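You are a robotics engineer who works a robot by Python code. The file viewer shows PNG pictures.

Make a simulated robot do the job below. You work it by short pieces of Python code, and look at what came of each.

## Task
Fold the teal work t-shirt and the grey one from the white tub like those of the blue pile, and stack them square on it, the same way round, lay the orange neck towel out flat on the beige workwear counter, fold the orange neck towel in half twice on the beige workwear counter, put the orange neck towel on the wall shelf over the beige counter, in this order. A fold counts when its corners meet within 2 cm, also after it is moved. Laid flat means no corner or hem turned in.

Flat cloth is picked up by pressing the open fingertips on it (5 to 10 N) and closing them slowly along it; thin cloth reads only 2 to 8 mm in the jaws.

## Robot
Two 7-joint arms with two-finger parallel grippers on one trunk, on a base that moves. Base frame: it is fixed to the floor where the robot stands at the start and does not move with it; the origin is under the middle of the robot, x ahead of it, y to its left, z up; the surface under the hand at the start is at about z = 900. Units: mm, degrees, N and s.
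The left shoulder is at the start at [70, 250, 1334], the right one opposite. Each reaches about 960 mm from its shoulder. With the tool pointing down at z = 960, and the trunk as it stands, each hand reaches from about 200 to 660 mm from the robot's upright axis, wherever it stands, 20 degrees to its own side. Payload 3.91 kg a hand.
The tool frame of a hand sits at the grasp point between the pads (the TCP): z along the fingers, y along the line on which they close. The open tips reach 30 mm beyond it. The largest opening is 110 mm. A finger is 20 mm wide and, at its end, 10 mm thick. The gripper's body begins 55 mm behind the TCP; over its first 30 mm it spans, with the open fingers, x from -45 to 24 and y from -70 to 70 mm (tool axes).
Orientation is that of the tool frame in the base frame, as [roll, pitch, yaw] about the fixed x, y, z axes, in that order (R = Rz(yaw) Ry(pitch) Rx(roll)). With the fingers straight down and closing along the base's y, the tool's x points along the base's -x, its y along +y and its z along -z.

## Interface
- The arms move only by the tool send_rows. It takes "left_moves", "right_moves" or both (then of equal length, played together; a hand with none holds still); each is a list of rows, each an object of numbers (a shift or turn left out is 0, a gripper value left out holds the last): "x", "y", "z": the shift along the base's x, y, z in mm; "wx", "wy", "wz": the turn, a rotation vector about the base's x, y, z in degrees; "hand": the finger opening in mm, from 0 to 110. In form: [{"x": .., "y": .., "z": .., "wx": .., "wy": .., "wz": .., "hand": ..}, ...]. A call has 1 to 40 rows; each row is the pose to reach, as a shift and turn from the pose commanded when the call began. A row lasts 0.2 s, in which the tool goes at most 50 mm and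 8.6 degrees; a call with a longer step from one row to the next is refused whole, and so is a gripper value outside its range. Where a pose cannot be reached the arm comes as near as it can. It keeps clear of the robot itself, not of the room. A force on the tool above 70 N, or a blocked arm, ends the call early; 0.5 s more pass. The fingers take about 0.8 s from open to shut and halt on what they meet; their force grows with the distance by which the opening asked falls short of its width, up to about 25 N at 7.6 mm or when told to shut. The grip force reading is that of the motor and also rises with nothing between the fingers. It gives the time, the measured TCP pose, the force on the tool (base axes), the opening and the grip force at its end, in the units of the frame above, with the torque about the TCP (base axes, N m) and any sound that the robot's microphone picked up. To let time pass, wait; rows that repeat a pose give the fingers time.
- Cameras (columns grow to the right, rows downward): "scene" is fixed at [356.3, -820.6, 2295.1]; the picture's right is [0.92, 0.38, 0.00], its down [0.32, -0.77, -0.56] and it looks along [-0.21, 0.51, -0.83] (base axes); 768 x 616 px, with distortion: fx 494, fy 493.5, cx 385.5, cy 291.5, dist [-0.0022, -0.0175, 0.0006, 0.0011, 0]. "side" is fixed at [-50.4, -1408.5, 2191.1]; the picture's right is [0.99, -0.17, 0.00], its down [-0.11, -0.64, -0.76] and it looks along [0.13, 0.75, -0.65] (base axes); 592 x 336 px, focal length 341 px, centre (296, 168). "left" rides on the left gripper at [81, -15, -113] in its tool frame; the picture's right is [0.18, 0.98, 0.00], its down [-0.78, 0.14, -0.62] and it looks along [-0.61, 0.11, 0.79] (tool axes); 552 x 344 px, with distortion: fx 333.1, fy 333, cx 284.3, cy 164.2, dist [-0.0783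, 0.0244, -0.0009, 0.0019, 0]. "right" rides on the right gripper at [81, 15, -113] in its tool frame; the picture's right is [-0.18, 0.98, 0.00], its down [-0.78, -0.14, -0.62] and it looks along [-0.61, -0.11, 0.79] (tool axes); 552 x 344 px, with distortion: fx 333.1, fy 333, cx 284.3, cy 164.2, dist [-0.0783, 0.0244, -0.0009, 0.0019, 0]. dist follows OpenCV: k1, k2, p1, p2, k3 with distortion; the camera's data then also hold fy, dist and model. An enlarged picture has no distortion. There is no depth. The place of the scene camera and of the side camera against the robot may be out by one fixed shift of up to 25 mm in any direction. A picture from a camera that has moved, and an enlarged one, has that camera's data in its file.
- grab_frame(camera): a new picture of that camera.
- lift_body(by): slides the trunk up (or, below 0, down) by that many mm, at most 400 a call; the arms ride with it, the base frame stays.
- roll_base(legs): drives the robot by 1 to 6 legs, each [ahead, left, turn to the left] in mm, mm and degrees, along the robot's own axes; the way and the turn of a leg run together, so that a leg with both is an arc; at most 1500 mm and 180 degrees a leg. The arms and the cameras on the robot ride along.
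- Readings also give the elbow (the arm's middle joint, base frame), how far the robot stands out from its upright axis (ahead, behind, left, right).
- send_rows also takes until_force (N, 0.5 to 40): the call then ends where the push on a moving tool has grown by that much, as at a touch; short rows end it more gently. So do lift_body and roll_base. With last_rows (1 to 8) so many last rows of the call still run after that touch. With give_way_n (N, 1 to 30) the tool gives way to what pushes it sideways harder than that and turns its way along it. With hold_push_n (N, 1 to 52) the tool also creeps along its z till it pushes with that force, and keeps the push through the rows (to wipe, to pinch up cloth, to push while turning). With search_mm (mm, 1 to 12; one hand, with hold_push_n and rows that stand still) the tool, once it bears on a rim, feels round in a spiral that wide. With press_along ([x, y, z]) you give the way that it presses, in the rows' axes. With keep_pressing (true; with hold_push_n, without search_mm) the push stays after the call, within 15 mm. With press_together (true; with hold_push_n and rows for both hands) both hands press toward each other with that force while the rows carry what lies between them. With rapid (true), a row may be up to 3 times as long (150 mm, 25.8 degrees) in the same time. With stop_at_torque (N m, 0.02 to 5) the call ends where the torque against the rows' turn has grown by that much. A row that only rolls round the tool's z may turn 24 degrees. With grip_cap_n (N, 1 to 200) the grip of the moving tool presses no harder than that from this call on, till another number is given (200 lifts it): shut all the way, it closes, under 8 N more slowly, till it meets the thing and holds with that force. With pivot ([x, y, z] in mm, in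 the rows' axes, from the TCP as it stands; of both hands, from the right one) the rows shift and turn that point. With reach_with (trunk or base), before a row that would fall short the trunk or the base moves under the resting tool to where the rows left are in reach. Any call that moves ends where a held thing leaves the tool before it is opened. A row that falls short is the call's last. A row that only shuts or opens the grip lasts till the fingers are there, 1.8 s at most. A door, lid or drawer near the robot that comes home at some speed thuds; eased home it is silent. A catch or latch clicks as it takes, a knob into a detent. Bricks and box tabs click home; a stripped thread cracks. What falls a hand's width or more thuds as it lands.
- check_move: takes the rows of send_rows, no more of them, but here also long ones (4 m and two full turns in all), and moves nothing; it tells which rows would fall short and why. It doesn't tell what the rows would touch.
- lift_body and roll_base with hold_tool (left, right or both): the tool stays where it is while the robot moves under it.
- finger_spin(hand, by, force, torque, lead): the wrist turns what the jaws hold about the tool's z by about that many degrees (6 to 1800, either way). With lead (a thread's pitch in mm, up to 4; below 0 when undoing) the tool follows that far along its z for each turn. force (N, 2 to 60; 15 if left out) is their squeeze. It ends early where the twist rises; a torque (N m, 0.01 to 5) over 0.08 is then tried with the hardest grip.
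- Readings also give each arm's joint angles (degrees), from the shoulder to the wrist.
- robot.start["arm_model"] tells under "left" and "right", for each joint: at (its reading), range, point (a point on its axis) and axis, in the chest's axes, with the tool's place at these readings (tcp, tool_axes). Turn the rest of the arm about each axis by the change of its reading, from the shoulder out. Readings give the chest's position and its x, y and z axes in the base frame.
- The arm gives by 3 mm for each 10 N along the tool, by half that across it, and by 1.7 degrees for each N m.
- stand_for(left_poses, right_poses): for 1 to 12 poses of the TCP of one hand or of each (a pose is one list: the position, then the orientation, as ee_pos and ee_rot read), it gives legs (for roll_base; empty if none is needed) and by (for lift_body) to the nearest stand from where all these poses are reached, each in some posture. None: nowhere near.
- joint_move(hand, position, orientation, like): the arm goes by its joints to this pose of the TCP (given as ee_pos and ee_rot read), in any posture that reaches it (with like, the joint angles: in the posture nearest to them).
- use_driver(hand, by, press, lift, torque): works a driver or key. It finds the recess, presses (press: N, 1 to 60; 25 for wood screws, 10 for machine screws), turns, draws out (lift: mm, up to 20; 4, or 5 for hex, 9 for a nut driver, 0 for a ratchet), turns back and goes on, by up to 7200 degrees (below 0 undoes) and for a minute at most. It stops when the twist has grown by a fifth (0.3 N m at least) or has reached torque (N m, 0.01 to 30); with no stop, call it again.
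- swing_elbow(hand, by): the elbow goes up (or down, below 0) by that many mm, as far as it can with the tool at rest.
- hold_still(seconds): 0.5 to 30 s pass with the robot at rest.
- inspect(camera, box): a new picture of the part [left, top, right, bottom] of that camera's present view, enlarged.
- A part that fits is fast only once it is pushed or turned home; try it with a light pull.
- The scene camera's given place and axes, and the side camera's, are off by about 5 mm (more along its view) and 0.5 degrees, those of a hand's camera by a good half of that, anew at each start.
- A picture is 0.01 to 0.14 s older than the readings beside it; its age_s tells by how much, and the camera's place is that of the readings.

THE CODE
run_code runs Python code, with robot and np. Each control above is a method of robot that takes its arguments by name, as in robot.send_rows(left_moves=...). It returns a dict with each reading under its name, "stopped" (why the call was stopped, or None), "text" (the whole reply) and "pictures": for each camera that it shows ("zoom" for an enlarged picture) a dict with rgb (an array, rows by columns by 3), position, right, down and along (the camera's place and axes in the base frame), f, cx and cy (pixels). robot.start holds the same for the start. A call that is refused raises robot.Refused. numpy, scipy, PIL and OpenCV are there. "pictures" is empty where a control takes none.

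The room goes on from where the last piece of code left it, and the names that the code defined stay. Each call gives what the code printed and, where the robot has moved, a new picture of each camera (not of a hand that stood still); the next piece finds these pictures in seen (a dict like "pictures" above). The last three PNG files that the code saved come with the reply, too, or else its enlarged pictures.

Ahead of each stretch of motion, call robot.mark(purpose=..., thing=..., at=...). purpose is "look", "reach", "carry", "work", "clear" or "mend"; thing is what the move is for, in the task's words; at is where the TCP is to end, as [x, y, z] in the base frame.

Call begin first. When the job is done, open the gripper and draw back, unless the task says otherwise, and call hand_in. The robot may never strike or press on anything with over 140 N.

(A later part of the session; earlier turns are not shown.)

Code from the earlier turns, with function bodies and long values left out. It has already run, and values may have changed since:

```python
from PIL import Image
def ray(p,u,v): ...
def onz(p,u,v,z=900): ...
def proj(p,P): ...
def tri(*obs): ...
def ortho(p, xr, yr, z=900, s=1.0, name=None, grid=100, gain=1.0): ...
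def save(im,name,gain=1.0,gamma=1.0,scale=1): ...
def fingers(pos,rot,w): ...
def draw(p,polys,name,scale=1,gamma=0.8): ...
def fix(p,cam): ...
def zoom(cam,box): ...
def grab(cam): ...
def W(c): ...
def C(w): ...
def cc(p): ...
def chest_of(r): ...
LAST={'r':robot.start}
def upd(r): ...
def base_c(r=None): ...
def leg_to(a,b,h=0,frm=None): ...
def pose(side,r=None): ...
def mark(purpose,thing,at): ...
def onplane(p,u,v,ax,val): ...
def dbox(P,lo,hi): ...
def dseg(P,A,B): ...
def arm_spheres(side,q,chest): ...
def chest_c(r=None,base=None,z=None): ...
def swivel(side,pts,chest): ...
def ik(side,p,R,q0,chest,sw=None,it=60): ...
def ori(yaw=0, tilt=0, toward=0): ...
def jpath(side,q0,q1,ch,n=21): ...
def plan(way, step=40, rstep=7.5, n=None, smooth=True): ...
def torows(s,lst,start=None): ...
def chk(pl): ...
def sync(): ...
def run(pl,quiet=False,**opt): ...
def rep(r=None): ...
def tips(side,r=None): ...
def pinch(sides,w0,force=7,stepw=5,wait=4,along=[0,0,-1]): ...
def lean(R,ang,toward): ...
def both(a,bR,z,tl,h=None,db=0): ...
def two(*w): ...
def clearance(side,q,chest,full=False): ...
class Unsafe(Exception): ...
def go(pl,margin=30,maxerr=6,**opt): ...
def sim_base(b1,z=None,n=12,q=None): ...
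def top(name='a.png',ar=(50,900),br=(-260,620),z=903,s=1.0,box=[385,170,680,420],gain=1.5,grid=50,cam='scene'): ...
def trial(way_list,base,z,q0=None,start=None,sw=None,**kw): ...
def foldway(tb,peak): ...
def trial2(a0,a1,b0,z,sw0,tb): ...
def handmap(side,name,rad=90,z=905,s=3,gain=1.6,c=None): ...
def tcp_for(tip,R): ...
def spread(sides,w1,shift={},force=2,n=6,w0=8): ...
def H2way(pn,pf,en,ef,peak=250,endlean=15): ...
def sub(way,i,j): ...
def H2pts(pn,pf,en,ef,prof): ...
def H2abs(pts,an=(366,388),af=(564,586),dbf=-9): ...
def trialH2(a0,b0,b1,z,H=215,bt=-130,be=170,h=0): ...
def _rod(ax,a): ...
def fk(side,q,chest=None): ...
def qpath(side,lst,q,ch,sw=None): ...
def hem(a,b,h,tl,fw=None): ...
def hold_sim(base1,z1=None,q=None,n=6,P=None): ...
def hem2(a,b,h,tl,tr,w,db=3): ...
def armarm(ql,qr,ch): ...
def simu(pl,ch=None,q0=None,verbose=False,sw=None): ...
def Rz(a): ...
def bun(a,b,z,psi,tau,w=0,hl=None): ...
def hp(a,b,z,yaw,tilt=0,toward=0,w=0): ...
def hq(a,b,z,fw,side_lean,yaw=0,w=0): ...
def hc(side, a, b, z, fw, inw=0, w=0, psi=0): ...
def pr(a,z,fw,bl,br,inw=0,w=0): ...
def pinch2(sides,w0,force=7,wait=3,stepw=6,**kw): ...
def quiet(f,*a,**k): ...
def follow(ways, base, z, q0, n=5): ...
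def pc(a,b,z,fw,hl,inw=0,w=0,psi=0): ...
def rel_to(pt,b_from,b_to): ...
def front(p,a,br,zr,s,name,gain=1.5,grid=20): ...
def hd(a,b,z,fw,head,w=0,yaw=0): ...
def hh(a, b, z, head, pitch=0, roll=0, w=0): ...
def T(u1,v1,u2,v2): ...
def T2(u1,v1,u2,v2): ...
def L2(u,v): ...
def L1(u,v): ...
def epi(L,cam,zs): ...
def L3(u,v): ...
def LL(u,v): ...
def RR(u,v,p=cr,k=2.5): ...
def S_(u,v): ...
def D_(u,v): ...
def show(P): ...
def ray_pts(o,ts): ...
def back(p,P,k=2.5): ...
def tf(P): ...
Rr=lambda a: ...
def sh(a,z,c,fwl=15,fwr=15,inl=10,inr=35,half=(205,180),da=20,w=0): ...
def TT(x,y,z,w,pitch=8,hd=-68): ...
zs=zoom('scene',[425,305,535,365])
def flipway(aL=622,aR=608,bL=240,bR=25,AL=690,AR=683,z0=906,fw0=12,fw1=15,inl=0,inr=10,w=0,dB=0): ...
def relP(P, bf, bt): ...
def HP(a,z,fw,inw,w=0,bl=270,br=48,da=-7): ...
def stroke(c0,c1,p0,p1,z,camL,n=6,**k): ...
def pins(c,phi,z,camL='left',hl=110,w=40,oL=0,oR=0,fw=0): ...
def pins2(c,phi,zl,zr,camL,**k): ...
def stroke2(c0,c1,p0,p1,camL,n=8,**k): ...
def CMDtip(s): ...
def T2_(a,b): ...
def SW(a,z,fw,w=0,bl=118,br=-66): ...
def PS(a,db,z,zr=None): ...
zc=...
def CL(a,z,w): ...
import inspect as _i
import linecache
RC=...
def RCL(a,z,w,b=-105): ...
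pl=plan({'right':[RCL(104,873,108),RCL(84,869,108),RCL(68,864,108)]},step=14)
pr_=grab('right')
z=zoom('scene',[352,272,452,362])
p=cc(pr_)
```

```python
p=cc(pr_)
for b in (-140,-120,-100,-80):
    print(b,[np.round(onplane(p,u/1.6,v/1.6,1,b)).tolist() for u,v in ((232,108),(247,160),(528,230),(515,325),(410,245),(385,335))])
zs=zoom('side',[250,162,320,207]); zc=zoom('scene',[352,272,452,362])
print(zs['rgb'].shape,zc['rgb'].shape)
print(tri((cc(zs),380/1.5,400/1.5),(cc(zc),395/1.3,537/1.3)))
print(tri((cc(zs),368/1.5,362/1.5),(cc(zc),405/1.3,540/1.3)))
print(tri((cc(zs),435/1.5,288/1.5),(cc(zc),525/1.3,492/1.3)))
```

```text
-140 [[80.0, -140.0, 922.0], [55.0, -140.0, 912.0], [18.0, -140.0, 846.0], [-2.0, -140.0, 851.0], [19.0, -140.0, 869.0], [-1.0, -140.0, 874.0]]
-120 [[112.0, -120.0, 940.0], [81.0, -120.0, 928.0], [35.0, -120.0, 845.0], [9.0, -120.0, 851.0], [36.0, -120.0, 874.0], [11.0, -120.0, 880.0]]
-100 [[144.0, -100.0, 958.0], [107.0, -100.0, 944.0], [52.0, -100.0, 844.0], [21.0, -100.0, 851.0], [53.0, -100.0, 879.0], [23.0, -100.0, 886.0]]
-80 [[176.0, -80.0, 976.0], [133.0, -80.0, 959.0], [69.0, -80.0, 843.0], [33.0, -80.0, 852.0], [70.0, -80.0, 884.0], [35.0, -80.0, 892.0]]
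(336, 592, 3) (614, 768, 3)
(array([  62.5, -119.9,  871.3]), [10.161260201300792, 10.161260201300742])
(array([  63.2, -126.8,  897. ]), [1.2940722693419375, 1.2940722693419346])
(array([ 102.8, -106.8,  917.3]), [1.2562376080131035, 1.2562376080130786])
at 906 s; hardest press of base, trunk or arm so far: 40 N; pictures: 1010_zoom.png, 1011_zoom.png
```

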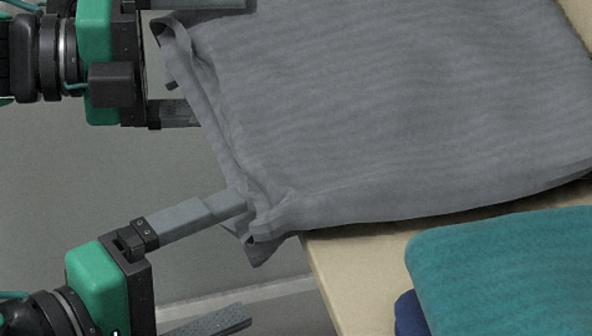

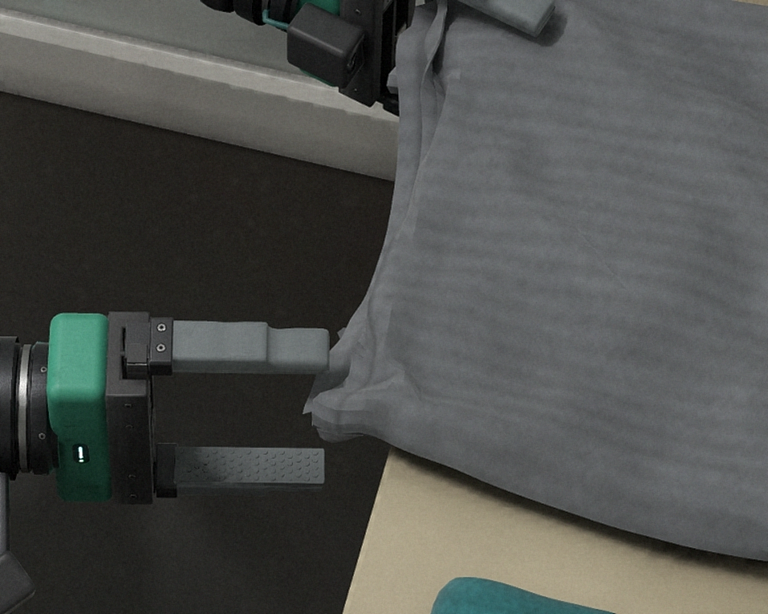

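```python
mark('reach','grey t-shirt',[95,-112,886])
pl=plan({'right':[RCL(70,882,110),RCL(88,888,110),RCL(124,887,110)]},step=16)
r=go(pl,margin=20)
pr_=grab('right'); save(pr_['rgb'],'r.png',1.3,1.0,1.6)
z=zoom('side',[250,162,320,207]); save(z['rgb'],'sd.png',1.3,1.0,1.5)
z=zoom('scene',[352,252,462,362]); save(z['rgb'],'sc.png',1.3,1.0,1.3)
way=two(*[CL(*t) for t in ((125,885,96),(112,890,80),(100,897,62),(96,903,36),(95,906,0))])
pl=plan(way,step=8); print(simu(pl))
```

```text
sim right 5 rows; clear (48, 'counter', 17, 4) err 0 q [60, 28, -109, 99, -44, -71, 27] elb [-139. -489. 1055.] sw 92
t 908.2 stopped: None | base [-521.3  -67.5   -0.4] chest z 1240.4
  left tcp [ 97.8 109.  874.3] z [0.97, -0.26, -0.0] y [0.0, -0.0, 1.0] F [-0.4 -0.3  0.9] w 108.0 g 0.0 elb [-433.  291.  856.] q [-1, 17, -19, 103, -33, -10, -42] sw 22 clr 46 counter
  right tcp [  95.3 -112.6  887.2] z [0.97, 0.26, 0.01] y [0.01, -0.0, -1.0] F [-1.2 -0.1  1.1] w 108.0 g 0.0 elb [-139. -489. 1056.] q [60, 28, -110, 100, -44, -72, 26] sw 92 clr 50 counter
  extra {'hardest press of base, trunk or arm so far': '40 N', 'stops so far': 1}
 sim left 7 rows; clear (45, 'counter', 17, 0) err 0 q [-4, 20, -20, 111, -32, -15, -41] elb [-451.  314.  863.] sw 26
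 sim right 7 rows; clear (47, 'counter', 18, 0) err 0 q [61, 29, -110, 106, -43, -75, 23] elb [-142. -499. 1059.] sw 90
{'left': array([ -3.6,  20.3, -20.3, 111. , -31.6, -14.7, -41.5]), 'right': array([  60.6,   29.2, -109.7,  105.8,  -43.4,  -74.8,   23.4]), 'clear': 45, 'err': 0.15415469966554982}
at 908 s; hardest press of base, trunk or arm so far: 40 N; pictures: scene, right, side, r.png, sd.png, sc.png
```

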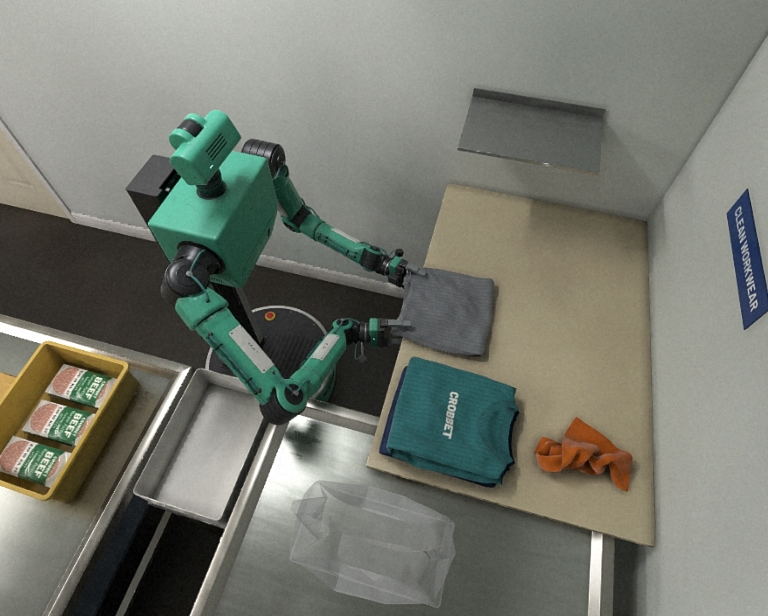

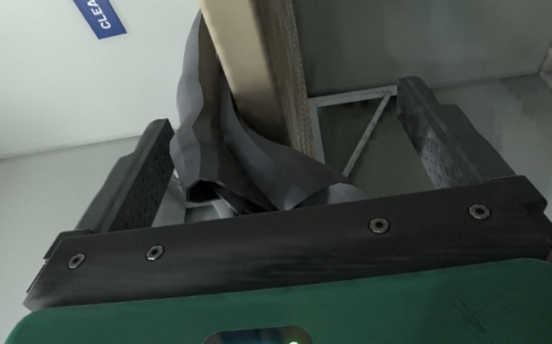

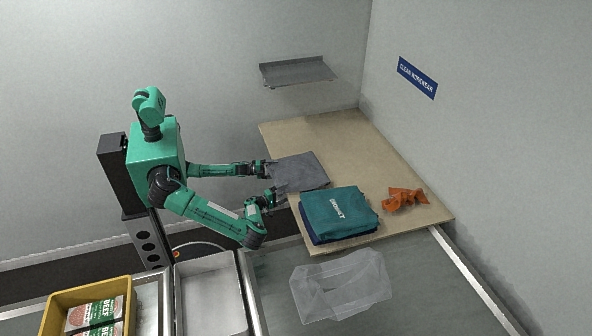

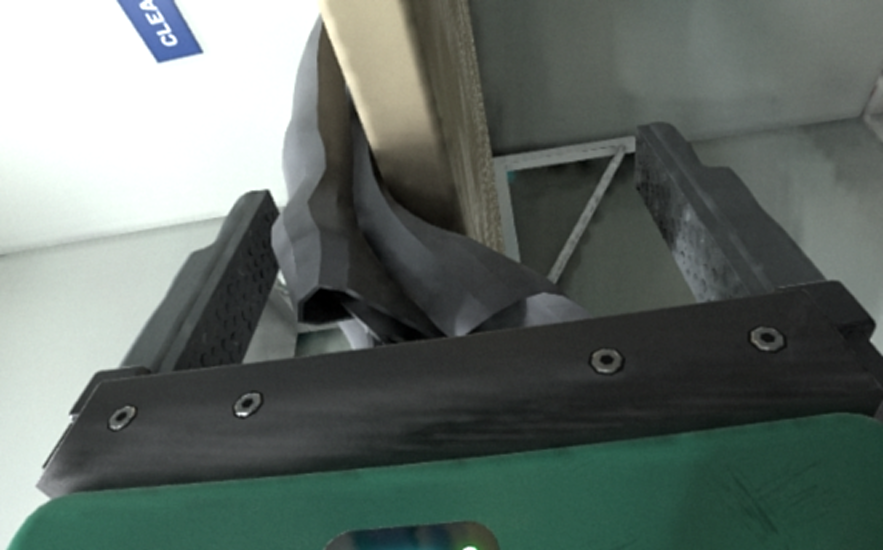

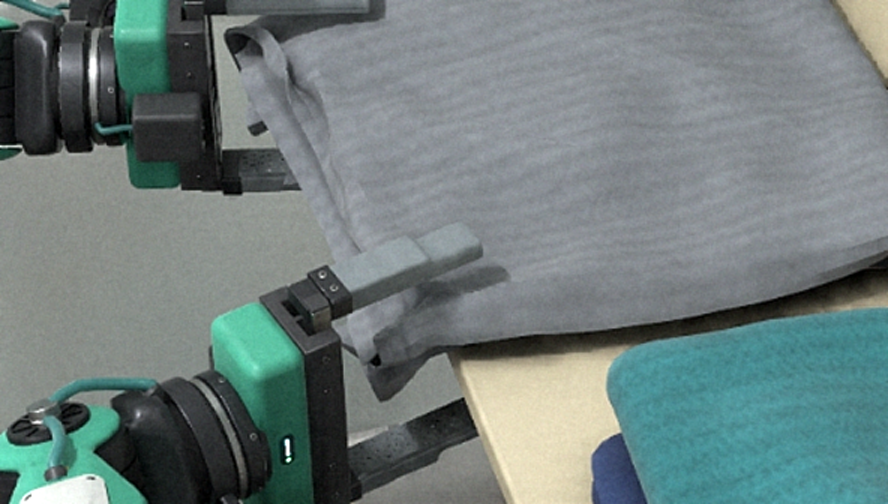

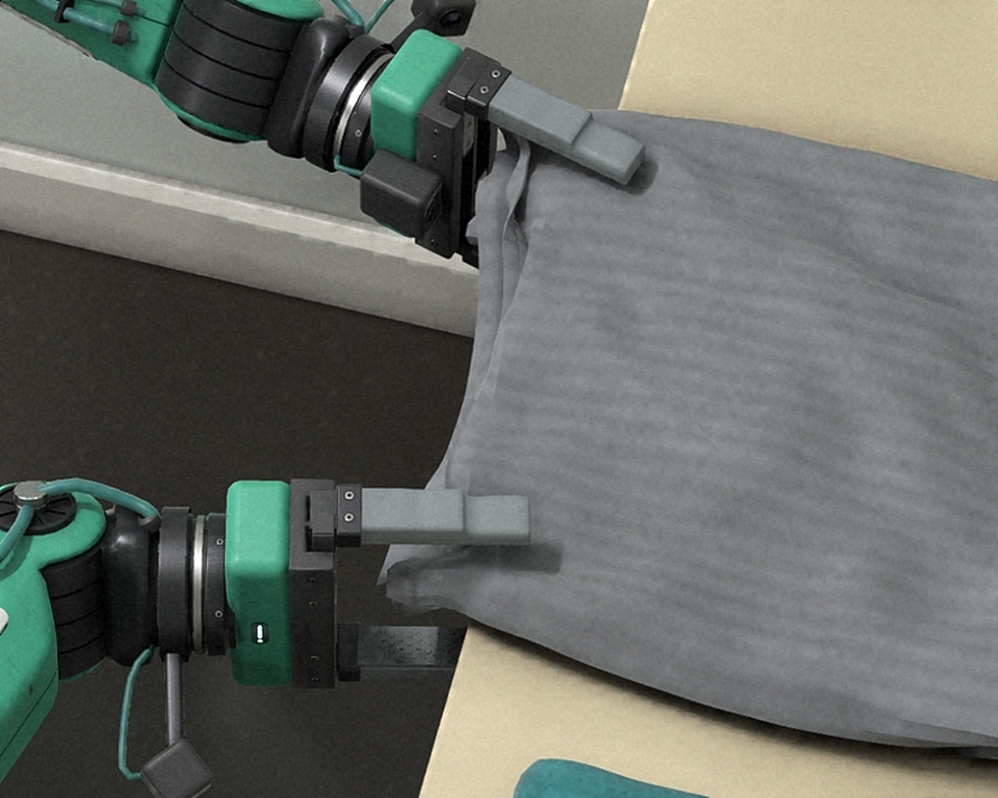

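```python
seq=[(124,884,104),(118,887,96),(112,890,86),(106,893,78),(100,896,70),(97,899,60),(96,902,48),(95,904,36),(95,906,24),(95,906,12),(95,906,0),(95,906,0)]
pl={'left':[],'right':[]}
for k,(a,z,w) in enumerate(seq):
    L,R_=CL(a,z,w)
    if k<3: R_=CL(a,max(z,888),w)[1]; L=CL(a,z-[4,2,0][k],w)[0]
    pl['left'].append(L); pl['right'].append(R_)
r=go(pl,margin=20,grip_cap_n=30)
pl_=grab('left'); pr_=grab('right')
Image.fromarray(np.clip(np.hstack([pl_['rgb'],pr_['rgb']]).astype(float)*1.4,0,255).astype(np.uint8)).save('lr.png')
z=zoom('side',[245,147,335,207]); save(z['rgb'],'sd.png',1.3,1.0,1.5)
z=zoom('scene',[352,252,462,362]); save(z['rgb'],'sc.png',1.3,1.0,1.3)
```

```text
sim left 12 rows; clear (47, 'counter', 17, 0) err 0 q [-4, 20, -20, 111, -32, -15, -42] elb [-451.  314.  863.] sw 26
 sim right 12 rows; clear (48, 'counter', 17, 0) err 0 q [61, 29, -110, 106, -43, -75, 23] elb [-142. -499. 1059.] sw 90
t 912.5 stopped: None | base [-521.3  -67.5   -0.4] chest z 1239.2
  left tcp [ 65.4 109.4 907. ] z [0.97, -0.26, 0.0] y [-0.0, -0.0, 1.0] F [-0.7 -0.5  0.4] w 8.9 g 25.0 elb [-452.  317.  863.] q [-4, 21, -20, 112, -32, -15, -42] sw 26 clr 77 counter
  right tcp [  65.7 -113.2  906.2] z [0.97, 0.26, -0.0] y [-0.0, 0.0, -1.0] F [-1.  -0.5  2.3] w 7.8 g 16.3 elb [-142. -500. 1059.] q [61, 29, -110, 107, -43, -75, 23] sw 90 clr 78 steel
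  extra {'left_mean force': [-0.63, -0.5, 0.37], 'right_mean force': [-0.98, -0.37, 2.05], 'hardest press of base, trunk or arm so far': '40 N', 'stops so far': 1}
at 916 s; hardest press of base, trunk or arm so far: 40 N; pictures: scene, right, left, side, lr.png, sd.png, sc.png
```

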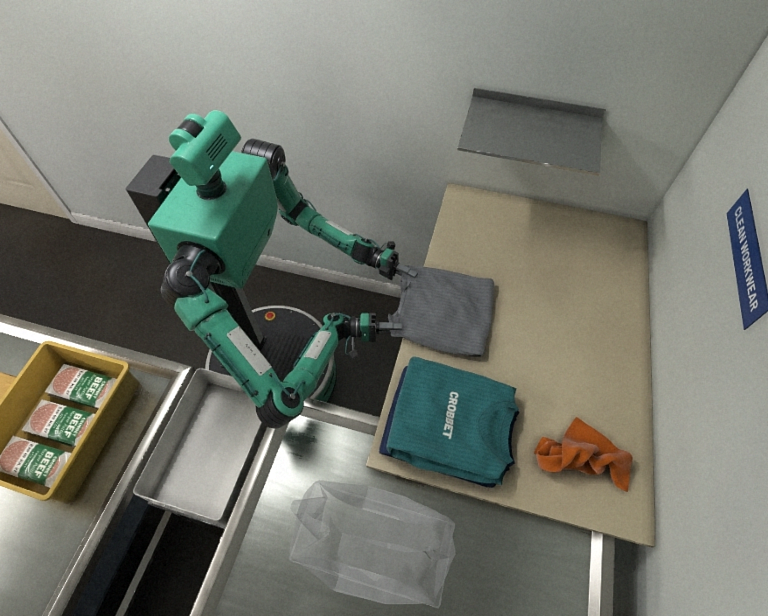

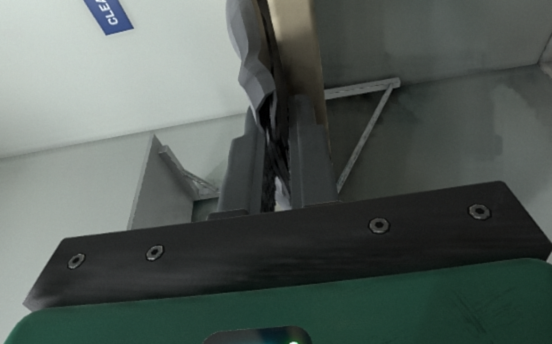

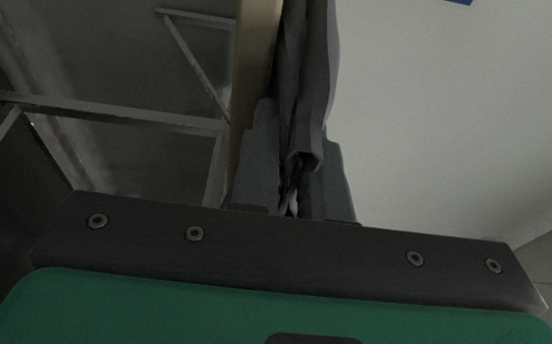

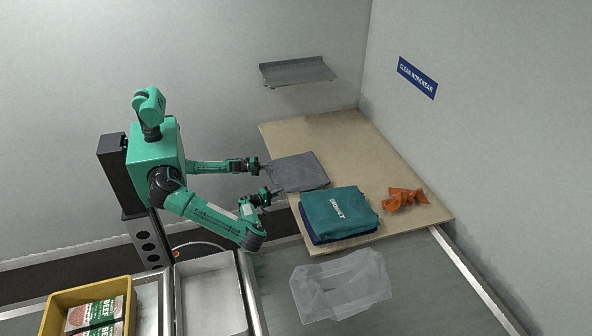

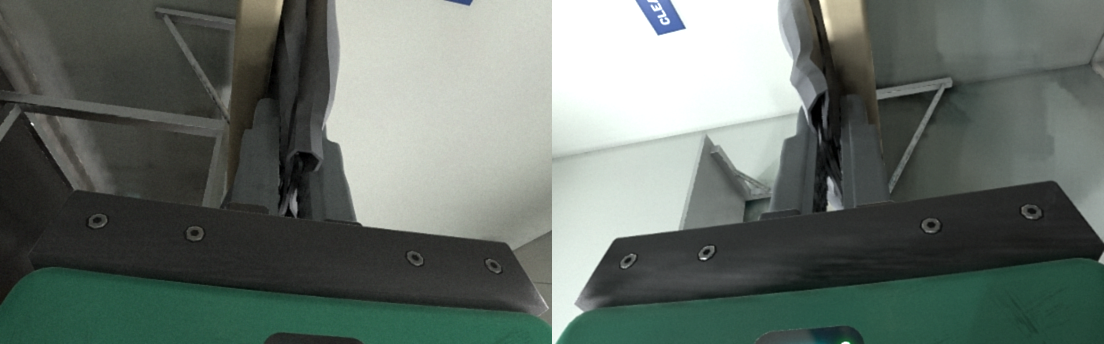

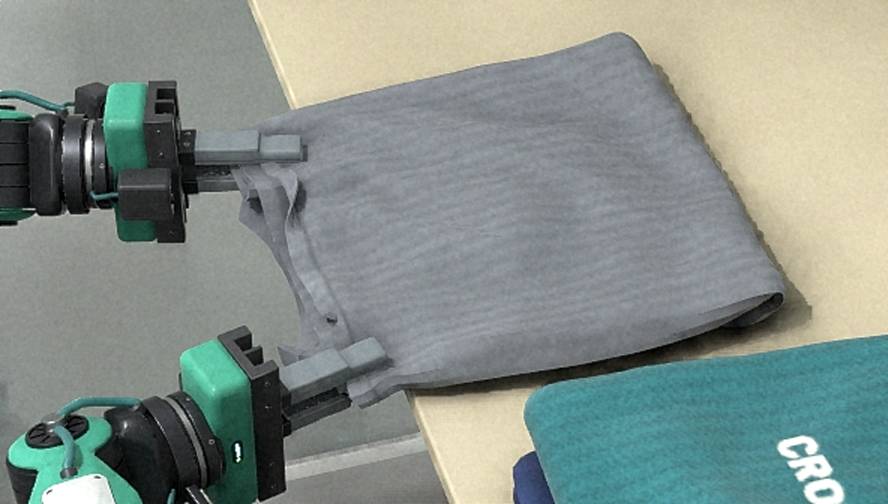

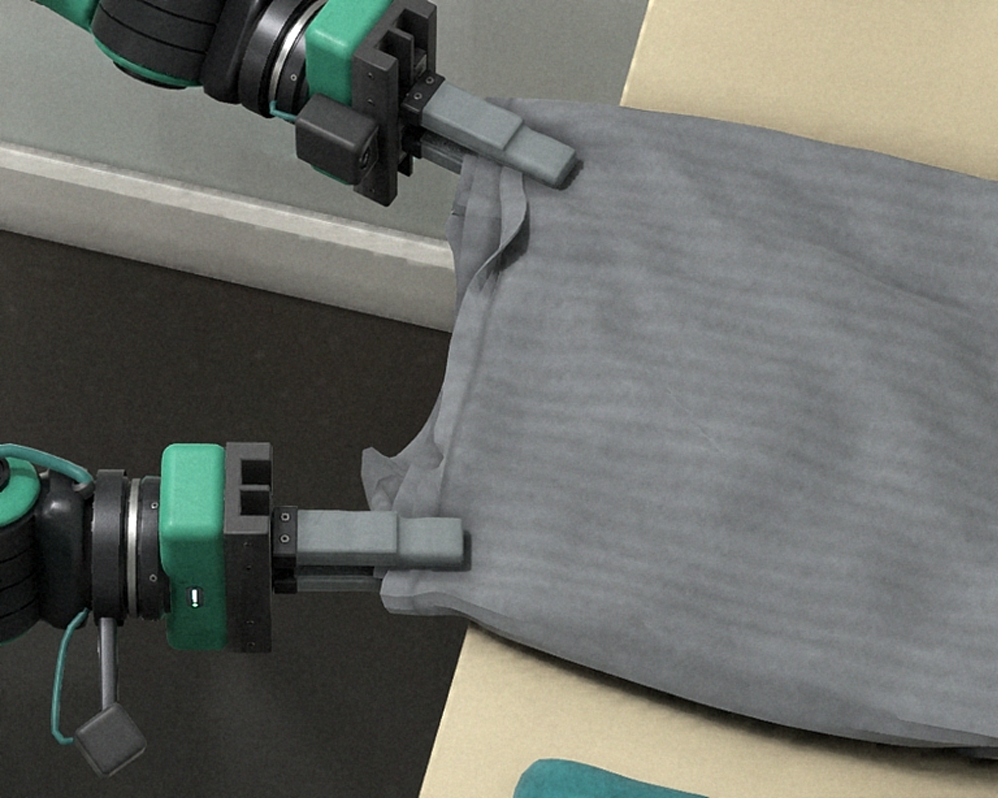

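```python
top('s1.png',(0,560),(-560,220),912,1.3,[350,220,560,500])
rep()
print(tips('left'),tips('right'))
S1=(-280,-88,-13)
```

```text
t 912.5 stopped: None | base [-521.3  -67.5   -0.4] chest z 1239.2
  left tcp [ 65.4 109.4 907. ] z [0.97, -0.26, 0.0] y [-0.0, -0.0, 1.0] F [-0.7 -0.5  0.4] w 8.9 g 25.0 elb [-452.  317.  863.] q [-4, 21, -20, 112, -32, -15, -42] sw 26 clr 77 counter
  right tcp [  65.7 -113.2  906.2] z [0.97, 0.26, -0.0] y [-0.0, 0.0, -1.0] F [-1.  -0.5  2.3] w 7.8 g 16.3 elb [-142. -500. 1059.] q [61, 29, -110, 107, -43, -75, 23] sw 90 clr 78 steel
  extra {'left_mean force': [-0.63, -0.5, 0.37], 'right_mean force': [-0.98, -0.37, 2.05], 'hardest press of base, trunk or arm so far': '40 N', 'stops so far': 1}
[ 94.4 101.5 907.1] [  94.7 -105.4  906.1]
at 920 s; hardest press of base, trunk or arm so far: 40 N; pictures: s1.png
```

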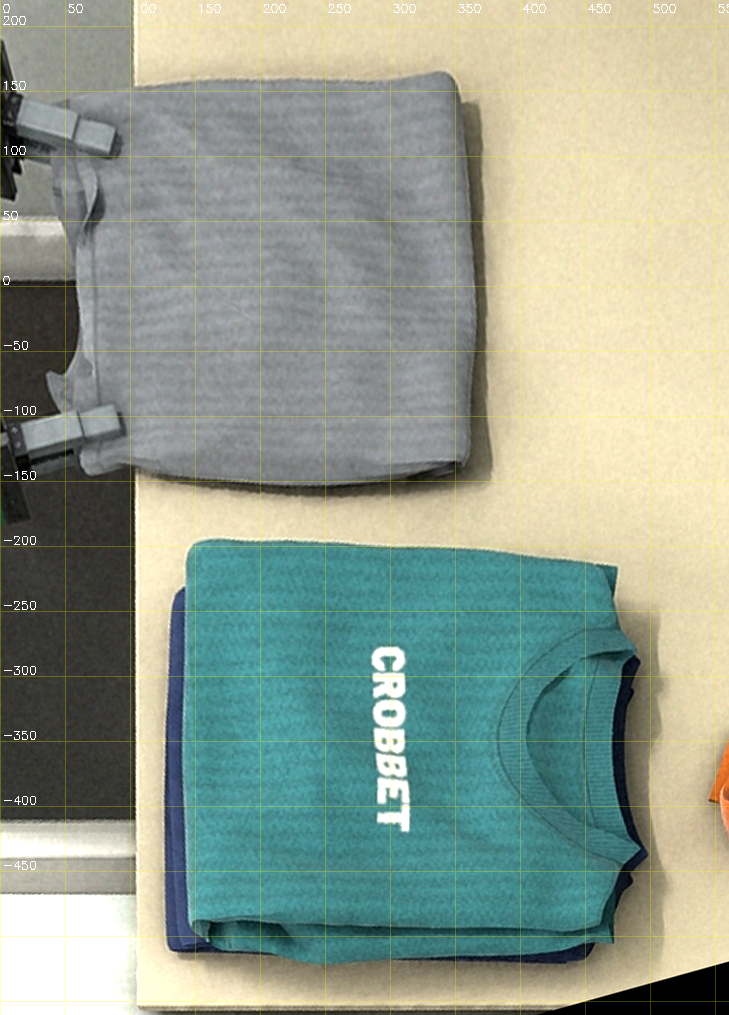

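```python
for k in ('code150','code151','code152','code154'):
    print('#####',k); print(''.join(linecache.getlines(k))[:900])
HLg=103.5; inw=15; z0=1397; S1=[-280,-88,-13]
Bn=base_c(); a,b,psi=rel_to((138,-377),S1,Bn); psi+=1
print(a,b,psi)
w1=two(pc(100,-12,1150,68,HLg,inw),pc(45,-125,1235,47,HLg,inw,0,psi/2),pc(a,b,1250,30,HLg,inw,0,psi))
q=trial([w1],Bn,z0,step=35,rstep=6)
sim_base(S1,z0,q=q)
q=trial([two(pc(126,-377,1226,28,HLg,inw,0,1),pc(145,-377,1183,21,HLg,inw,0,1),pc(198,-377,1119,10,HLg,inw,0,1))],S1,z0,q)
q=trial([two(pc(351,-376,1058,-8,HLg,inw,0,1),pc(406,-375,995,-27,HLg,inw,0,1),pc(412,-375,978,-30,HLg,inw,0,1))],[-180,-88,-13],z0,q)
```

```text
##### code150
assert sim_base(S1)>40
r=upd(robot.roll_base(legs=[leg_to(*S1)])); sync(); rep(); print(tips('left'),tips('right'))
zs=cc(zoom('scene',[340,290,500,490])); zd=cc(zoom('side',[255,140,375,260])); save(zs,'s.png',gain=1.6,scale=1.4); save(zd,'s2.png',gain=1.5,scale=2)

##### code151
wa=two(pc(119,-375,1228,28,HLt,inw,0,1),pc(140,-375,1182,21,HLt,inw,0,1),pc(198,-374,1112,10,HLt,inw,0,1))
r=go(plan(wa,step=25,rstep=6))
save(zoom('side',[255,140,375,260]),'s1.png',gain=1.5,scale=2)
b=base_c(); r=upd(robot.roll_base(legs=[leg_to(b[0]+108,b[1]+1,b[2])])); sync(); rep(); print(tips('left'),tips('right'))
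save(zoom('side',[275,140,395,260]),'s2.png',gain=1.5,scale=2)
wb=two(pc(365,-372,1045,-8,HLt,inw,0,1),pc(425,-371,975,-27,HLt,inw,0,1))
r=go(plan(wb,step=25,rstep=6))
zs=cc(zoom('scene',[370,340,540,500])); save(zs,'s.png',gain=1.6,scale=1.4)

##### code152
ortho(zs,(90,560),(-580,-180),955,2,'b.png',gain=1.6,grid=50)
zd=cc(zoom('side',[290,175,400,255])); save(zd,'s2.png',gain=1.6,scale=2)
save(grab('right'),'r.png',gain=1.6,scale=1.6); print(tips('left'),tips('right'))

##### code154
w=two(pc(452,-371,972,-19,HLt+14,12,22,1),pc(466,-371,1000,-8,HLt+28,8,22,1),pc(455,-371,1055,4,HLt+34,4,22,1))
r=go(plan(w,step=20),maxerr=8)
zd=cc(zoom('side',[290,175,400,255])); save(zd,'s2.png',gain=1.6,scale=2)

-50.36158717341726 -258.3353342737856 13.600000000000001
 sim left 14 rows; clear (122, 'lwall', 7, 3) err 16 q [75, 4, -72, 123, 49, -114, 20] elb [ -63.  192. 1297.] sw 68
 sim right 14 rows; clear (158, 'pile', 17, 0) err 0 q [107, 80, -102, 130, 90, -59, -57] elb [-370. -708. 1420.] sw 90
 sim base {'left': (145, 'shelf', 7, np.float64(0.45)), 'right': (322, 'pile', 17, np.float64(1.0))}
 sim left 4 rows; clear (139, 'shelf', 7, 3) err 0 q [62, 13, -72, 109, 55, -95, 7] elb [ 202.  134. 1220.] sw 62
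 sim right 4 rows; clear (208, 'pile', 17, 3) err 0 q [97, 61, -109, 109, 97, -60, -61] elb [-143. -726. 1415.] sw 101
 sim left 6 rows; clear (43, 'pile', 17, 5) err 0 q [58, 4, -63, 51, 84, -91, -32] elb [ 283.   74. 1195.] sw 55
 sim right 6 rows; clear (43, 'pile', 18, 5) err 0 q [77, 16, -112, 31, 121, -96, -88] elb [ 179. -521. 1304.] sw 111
at 920 s; hardest press of base, trunk or arm so far: 40 N; pictures: none, as the robot has not moved
```

```python
for at,f0,zt,zz,inw_ in ((138,38,1245,1397,15),(138,40,1245,1420,15),(150,36,1245,1420,12),(138,36,1245,1440,15)):
    print('==',at,f0,zt,zz,inw_)
    a,b,psi=rel_to((at,-377),S1,Bn); psi+=1
    w1=two(pc(100,-12,1150+zz-1397,68,HLg,15),pc(45,-125,1235,50,HLg,inw_,0,psi/2),pc(a,b,zt,f0,HLg,inw_,0,psi))
    q=trial([w1],Bn,zz,step=35,rstep=6)
    q=trial([two(pc(128,-377,1226,f0-4,HLg,inw_,0,1),pc(145,-377,1183,23,HLg,inw_,0,1),pc(198,-377,1119,10,HLg,inw_,0,1))],S1,zz,q)
    q=trial([two(pc(351,-376,1058,-8,HLg,inw_,0,1),pc(406,-375,995,-27,HLg,inw_,0,1),pc(412,-375,978,-30,HLg,inw_,0,1))],[-172,-88,-13],zz,q)
```

```text
== 138 38 1245 1397 15
 sim left 14 rows; clear (122, 'lwall', 7, 3) err 38 q [78, 4, -79, 125, 43, -114, 23] elb [ -59.  189. 1316.] sw 74
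 sim right 14 rows; clear (158, 'pile', 17, 0) err 0 q [106, 84, -104, 134, 82, -51, -56] elb [-395. -713. 1410.] sw 91
 sim left 5 rows; clear (135, 'shelf', 7, 4) err 0 q [64, 14, -73, 109, 56, -93, 8] elb [ 207.  137. 1230.] sw 64
 sim right 5 rows; clear (208, 'pile', 17, 4) err 0 q [97, 61, -110, 109, 97, -60, -61] elb [-143. -726. 1417.] sw 101
 sim left 6 rows; clear (43, 'pile', 17, 5) err 0 q [59, 5, -65, 53, 86, -90, -31] elb [ 292.   81. 1196.] sw 58
 sim right 6 rows; clear (43, 'pile', 18, 5) err 0 q [78, 18, -112, 36, 121, -95, -86] elb [ 181. -535. 1310.] sw 112
== 138 40 1245 1420 15
 sim left 13 rows; clear (124, 'lwall', 7, 2) err 35 q [17, -22, -49, 125, -34, -114, -55] elb [-332.   18. 1075.] sw -1
 sim right 13 rows; clear (172, 'pile', 17, 0) err 0 q [104, 85, -107, 135, 76, -46, -54] elb [-401. -714. 1429.] sw 93
 sim left 5 rows; clear (178, 'counter', 7, 4) err 37 q [19, -22, -27, 108, -7, -114, -50] elb [ -58.  -45. 1079.] sw -10
 sim right 5 rows; clear (208, 'pile', 17, 4) err 0 q [96, 60, -112, 109, 96, -57, -61] elb [-138. -725. 1436.] sw 103
 sim left 6 rows; clear (43, 'pile', 17, 5) err 24 q [43, -15, -10, 50, 26, -111, -48] elb [ 196.  -26. 1150.] sw -4
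 sim right 6 rows; clear (43, 'pile', 18, 5) err 0 q [76, 16, -113, 31, 122, -94, -89] elb [ 184. -521. 1317.] sw 113
== 150 36 1245 1420 12
 sim left 13 rows; clear (124, 'lwall', 7, 3) err 52 q [19, -22, -45, 122, -34, -114, -57] elb [-319.   18. 1080.] sw -1
 sim right 13 rows; clear (171, 'pile', 17, 0) err 0 q [103, 80, -105, 133, 77, -52, -51] elb [-371. -709. 1436.] sw 93
 sim left 5 rows; clear (177, 'counter', 7, 4) err 63 q [20, -22, -28, 107, -10, -114, -50] elb [ -53.  -46. 1082.] sw -9
 sim right 5 rows; clear (209, 'pile', 17, 4) err 0 q [95, 60, -110, 110, 92, -59, -57] elb [-134. -723. 1433.] sw 102
 sim left 7 rows; clear (43, 'pile', 17, 6) err 33 q [45, -14, -15, 48, 30, -110, -46] elb [ 207.  -21. 1158.] sw 1
 sim right 7 rows; clear (43, 'pile', 18, 6) err 0 q [76, 16, -112, 32, 118, -94, -87] elb [ 185. -520. 1318.] sw 112
== 138 36 1245 1440 15
 sim left 13 rows; clear (123, 'lwall', 7, 3) err 36 q [16, -22, -47, 124, -31, -114, -54] elb [-340.   18. 1092.] sw -3
 sim right 13 rows; clear (184, 'pile', 17, 0) err 0 q [104, 83, -110, 133, 78, -47, -54] elb [-387. -712. 1452.] sw 94
 sim left 5 rows; clear (198, 'counter', 7, 4) err 24 q [17, -22, -27, 107, -8, -114, -50] elb [ -70.  -42. 1095.] sw -11
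 sim right 5 rows; clear (208, 'pile', 17, 4) err 0 q [96, 60, -115, 108, 95, -54, -61] elb [-132. -723. 1454.] sw 105
 sim left 6 rows; clear (43, 'pile', 17, 5) err 10 q [42, -18, -2, 47, 16, -109, -53] elb [ 186.  -44. 1173.] sw -13
 sim right 6 rows; clear (43, 'pile', 18, 5) err 0 q [74, 13, -115, 25, 123, -94, -92] elb [ 188. -503. 1321.] sw 115
at 920 s; hardest press of base, trunk or arm so far: 40 N; pictures: none, as the robot has not moved
```

```python
ch0=chest_c(base=Bn,z=1397)
q00=np.array(LAST['r']['left_joint angles'],float)
pL,RL=fk('left',q00,ch0)[:2]
for sw0 in (None,45):
  qL=q00 if sw0 is None else ik('left',pL,RL,q00,ch0,sw0)[0]
  print('qL',np.round(qL),clearance('left',qL,ch0))
  for at,f0,zt,f1 in ((138,24,1245,42),(132,20,1240,38)):
    print('==',sw0,at,f0,zt)
    a,b,psi=rel_to((at,-377),S1,Bn); psi+=1
    w1=two(pc(100,-12,1150,64,HLg,15),pc(45,-125,1235,f1,HLg,15,0,psi/2),pc(a,b,zt,f0,HLg,15,0,psi))
    q=trial([w1],Bn,1397,{'left':qL},step=35,rstep=6)
    q=trial([two(pc(134,-377,1222,f0-1,HLg,15,0,1),pc(150,-377,1183,f0-5,HLg,15,0,1),pc(198,-377,1119,10,HLg,15,0,1))],S1,1397,q)
    q=trial([two(pc(351,-376,1058,-8,HLg,15,0,1),pc(406,-375,995,-27,HLg,15,0,1),pc(412,-375,978,-30,HLg,15,0,1))],[-172,-88,-13],1397,q)
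```

```text
qL [ -4.  21. -20. 112. -32. -15. -42.] (136.4158147441312, 'counter', 18)
== None 138 24 1245
 sim left 14 rows; clear (119, 'lwall', 7, 3) err 4 q [71, 5, -68, 121, 52, -114, 18] elb [ -70.  194. 1276.] sw 63
 sim right 14 rows; clear (157, 'pile', 17, 0) err 0 q [106, 77, -100, 127, 95, -64, -57] elb [-351. -704. 1424.] sw 90
 sim left 4 rows; clear (144, 'shelf', 7, 3) err 0 q [61, 13, -70, 109, 53, -97, 6] elb [ 197.  132. 1209.] sw 60
 sim right 4 rows; clear (208, 'pile', 17, 3) err 0 q [95, 62, -107, 109, 96, -61, -61] elb [-144. -727. 1410.] sw 100
 sim left 6 rows; clear (43, 'pile', 17, 5) err 0 q [57, 4, -61, 53, 82, -92, -31] elb [ 286.   77. 1186.] sw 53
 sim right 6 rows; clear (43, 'pile', 18, 5) err 0 q [77, 18, -110, 36, 119, -95, -86] elb [ 180. -536. 1307.] sw 110
== None 132 20 1240
 sim left 14 rows; clear (119, 'lwall', 7, 3) err 4 q [69, 4, -66, 120, 55, -114, 18] elb [ -73.  192. 1264.] sw 61
 sim right 14 rows; clear (157, 'pile', 17, 0) err 0 q [105, 76, -99, 126, 97, -67, -57] elb [-344. -702. 1424.] sw 90
 sim left 4 rows; clear (147, 'shelf', 7, 3) err 0 q [60, 13, -69, 109, 52, -97, 6] elb [ 194.  130. 1204.] sw 59
 sim right 4 rows; clear (208, 'pile', 17, 3) err 0 q [94, 62, -106, 109, 96, -62, -60] elb [-145. -727. 1407.] sw 99
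 sim left 6 rows; clear (43, 'pile', 17, 5) err 0 q [56, 4, -60, 53, 81, -93, -31] elb [ 284.   76. 1184.] sw 52
 sim right 6 rows; clear (43, 'pile', 18, 5) err 0 q [77, 18, -109, 36, 119, -96, -86] elb [ 179. -536. 1305.] sw 109
qL [  4.  34. -36. 112. -54. -26.  -7.] (132.90892777429974, 'lwall', 7)
== 45 138 24 1245
 sim left 14 rows; clear (73, 'lwall', 7, 3) err 1 q [71, 5, -68, 121, 52, -114, 18] elb [ -70.  194. 1276.] sw 63
 sim right 14 rows; clear (157, 'pile', 17, 0) err 0 q [106, 77, -100, 127, 95, -64, -57] elb [-351. -704. 1424.] sw 90
 sim left 4 rows; clear (144, 'shelf', 7, 3) err 0 q [61, 13, -70, 109, 53, -97, 6] elb [ 197.  132. 1209.] sw 60
 sim right 4 rows; clear (208, 'pile', 17, 3) err 0 q [95, 62, -107, 109, 96, -61, -61] elb [-144. -727. 1410.] sw 100
 sim left 6 rows; clear (43, 'pile', 17, 5) err 0 q [57, 4, -61, 53, 82, -92, -31] elb [ 286.   77. 1186.] sw 53
 sim right 6 rows; clear (43, 'pile', 18, 5) err 0 q [77, 18, -110, 36, 119, -95, -86] elb [ 180. -536. 1307.] sw 110
== 45 132 20 1240
 sim left 14 rows; clear (73, 'lwall', 7, 3) err 0 q [69, 4, -66, 120, 55, -114, 18] elb [ -73.  192. 1264.] sw 61
 sim right 14 rows; clear (157, 'pile', 17, 0) err 0 q [105, 76, -99, 126, 97, -67, -57] elb [-344. -702. 1424.] sw 90
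 sim left 4 rows; clear (147, 'shelf', 7, 3) err 0 q [60, 13, -69, 109, 52, -97, 6] elb [ 194.  130. 1204.] sw 59
 sim right 4 rows; clear (208, 'pile', 17, 3) err 0 q [94, 62, -106, 109, 96, -62, -60] elb [-145. -727. 1407.] sw 99
 sim left 6 rows; clear (43, 'pile', 17, 5) err 0 q [56, 4, -60, 53, 81, -93, -31] elb [ 284.   76. 1184.] sw 52
 sim right 6 rows; clear (43, 'pile', 18, 5) err 0 q [77, 18, -109, 36, 119, -96, -86] elb [ 179. -536. 1305.] sw 109
at 920 s; hardest press of base, trunk or arm so far: 40 N; pictures: none, as the robot has not moved
```

```python
mark('carry','grey t-shirt',[412,-375,1005])
r=upd(robot.lift_body(by=1397-LAST['r']['chest position'][2])); sync(); rep()
Bn=base_c(); a,b,psi=rel_to((134,-377),S1,Bn); psi+=1
w1=two(pc(100,-12,1150,64,HLg,15),pc(45,-125,1238,40,HLg,15,0,psi/2),pc(a,b,1250,22,HLg,15,0,psi))
pl=plan(w1,step=35,rstep=6)
save(zoom('side',[230,120,350,210]),'s1.png',gain=1.5,scale=1.6)
```

```text
t 923.5 stopped: None | base [-521.3  -67.5   -0.4] chest z 1398.2
  left tcp [  66.1  109.1 1063.6] z [0.97, -0.26, 0.0] y [-0.0, -0.0, 1.0] F [-0.7 -0.5  0.2] w 8.9 g 25.0 elb [-454.  314. 1021.] q [-4, 20, -20, 112, -31, -14, -42] sw 26 clr 132 counter
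  right tcp [  66.5 -112.9 1062.8] z [0.97, 0.26, -0.01] y [-0.01, 0.0, -1.0] F [-0.9 -0.1  0.8] w 7.8 g 16.4 elb [-142. -499. 1217.] q [61, 29, -110, 106, -43, -75, 23] sw 90 clr 132 counter
  extra {'hardest press of base, trunk or arm so far': '40 N', 'stops so far': 1}
at 924 s; hardest press of base, trunk or arm so far: 40 N; pictures: scene, right, left, side, s1.png
```

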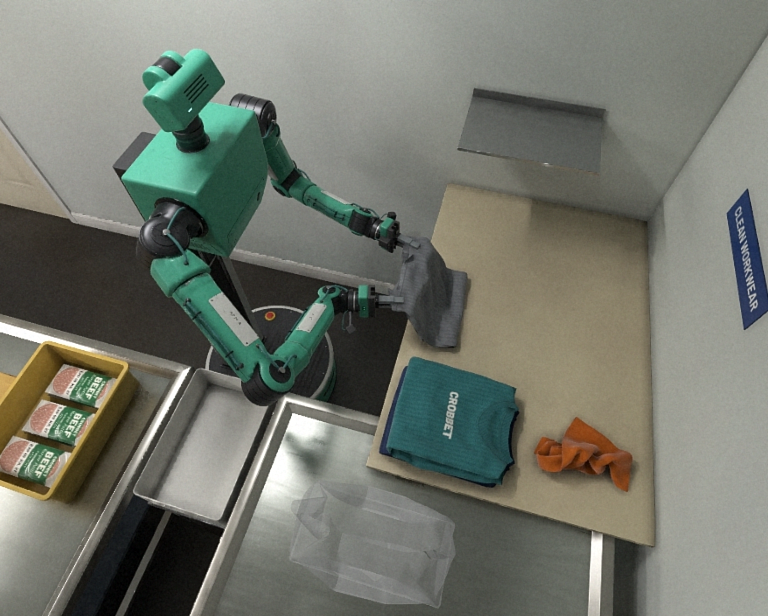

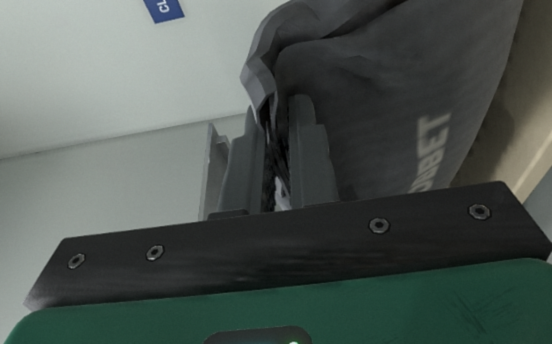

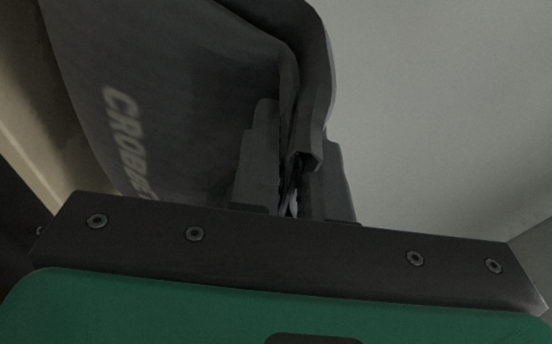

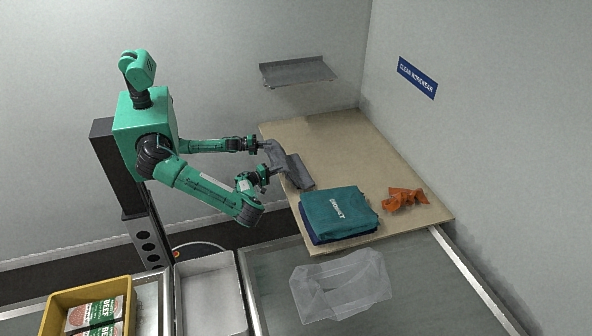

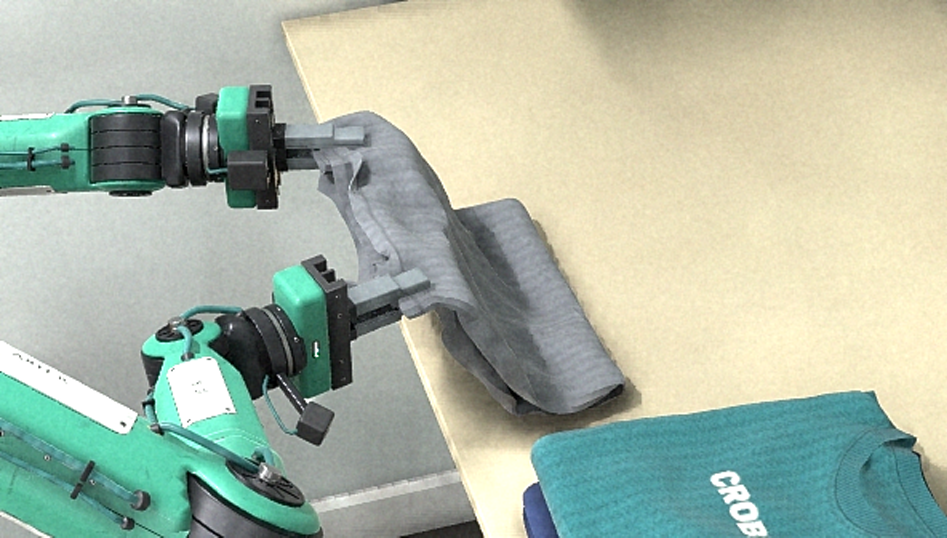

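```python
w1=two(pc(95,-5,1155,64,HLg,15),pc(62,-55,1222,48,HLg,15,0,psi*0.2),pc(15,-150,1246,34,HLg,15,0,psi*0.6),pc(a,b,1250,22,HLg,15,0,psi))
pl=plan(w1,step=35,rstep=6)
o=simu(pl)
print(robot.check_move(**{s+'_moves':torows(s,l) for s,l in pl.items()})['text'][:600])
```

```text
sim left 15 rows; clear (115, 'lwall', 7, 3) err 2 q [72, 4, -68, 121, 55, -114, 20] elb [ -63.  192. 1281.] sw 63
 sim right 15 rows; clear (153, 'counter', 17, 0) err 0 q [101, 77, -94, 128, 96, -68, -56] elb [-346. -704. 1419.] sw 89
every row is in reach
at 924 s; hardest press of base, trunk or arm so far: 40 N; pictures: scene, side
```

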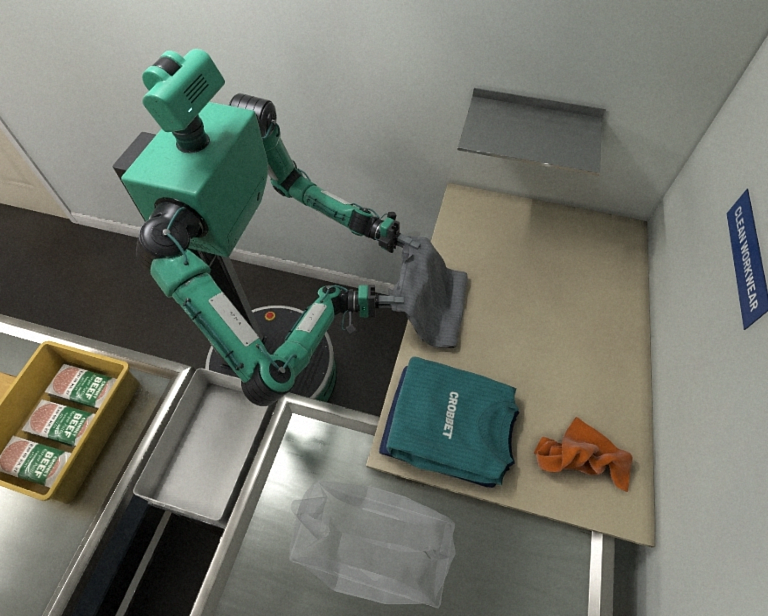

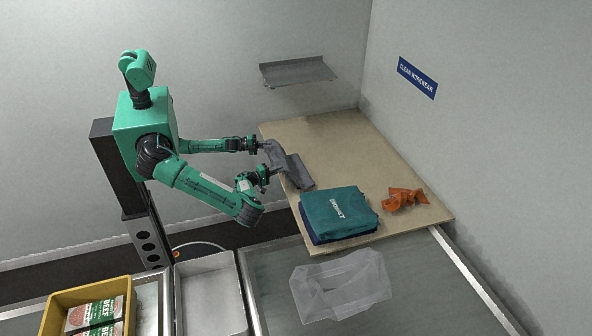

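```python
r=go(pl)
print(tips('left'),tips('right'))
save(zoom('side',[190,120,330,260]),'s2.png',gain=1.5,scale=2); save(zoom('scene',[280,250,460,430]),'s.png',gain=1.6,scale=1.3)
```

```text
sim left 15 rows; clear (115, 'lwall', 7, 3) err 2 q [72, 4, -68, 121, 55, -114, 20] elb [ -63.  192. 1281.] sw 63
 sim right 15 rows; clear (153, 'counter', 17, 0) err 0 q [101, 77, -94, 128, 96, -68, -56] elb [-346. -704. 1419.] sw 89
t 928.2 stopped: None | base [-521.3  -67.5   -0.4] chest z 1397.8
  left tcp [ -91.8 -154.2 1278.3] z [0.42, -0.16, -0.89] y [0.9, 0.22, 0.38] F [-0.3 -0.2  0.3] w 8.9 g 25.2 elb [ -59.  195. 1295.] q [74, 5, -69, 122, 57, -113, 22] sw 66 clr 181 shelf
  right tcp [ -39.4 -370.8 1277.5] z [0.29, 0.34, -0.89] y [-0.9, -0.22, -0.38] F [-1.2  0.2 -0.3] w 7.8 g 15.9 elb [-349. -705. 1416.] q [100, 78, -92, 128, 96, -68, -56] sw 88 clr 389 pile
  extra {'hardest press of base, trunk or arm so far': '40 N', 'stops so far': 1}
[ -79.3 -159.1 1251.5] [ -30.6 -360.5 1250.7]
at 930 s; hardest press of base, trunk or arm so far: 40 N; pictures: scene, right, left, side, s2.png, s.png
```

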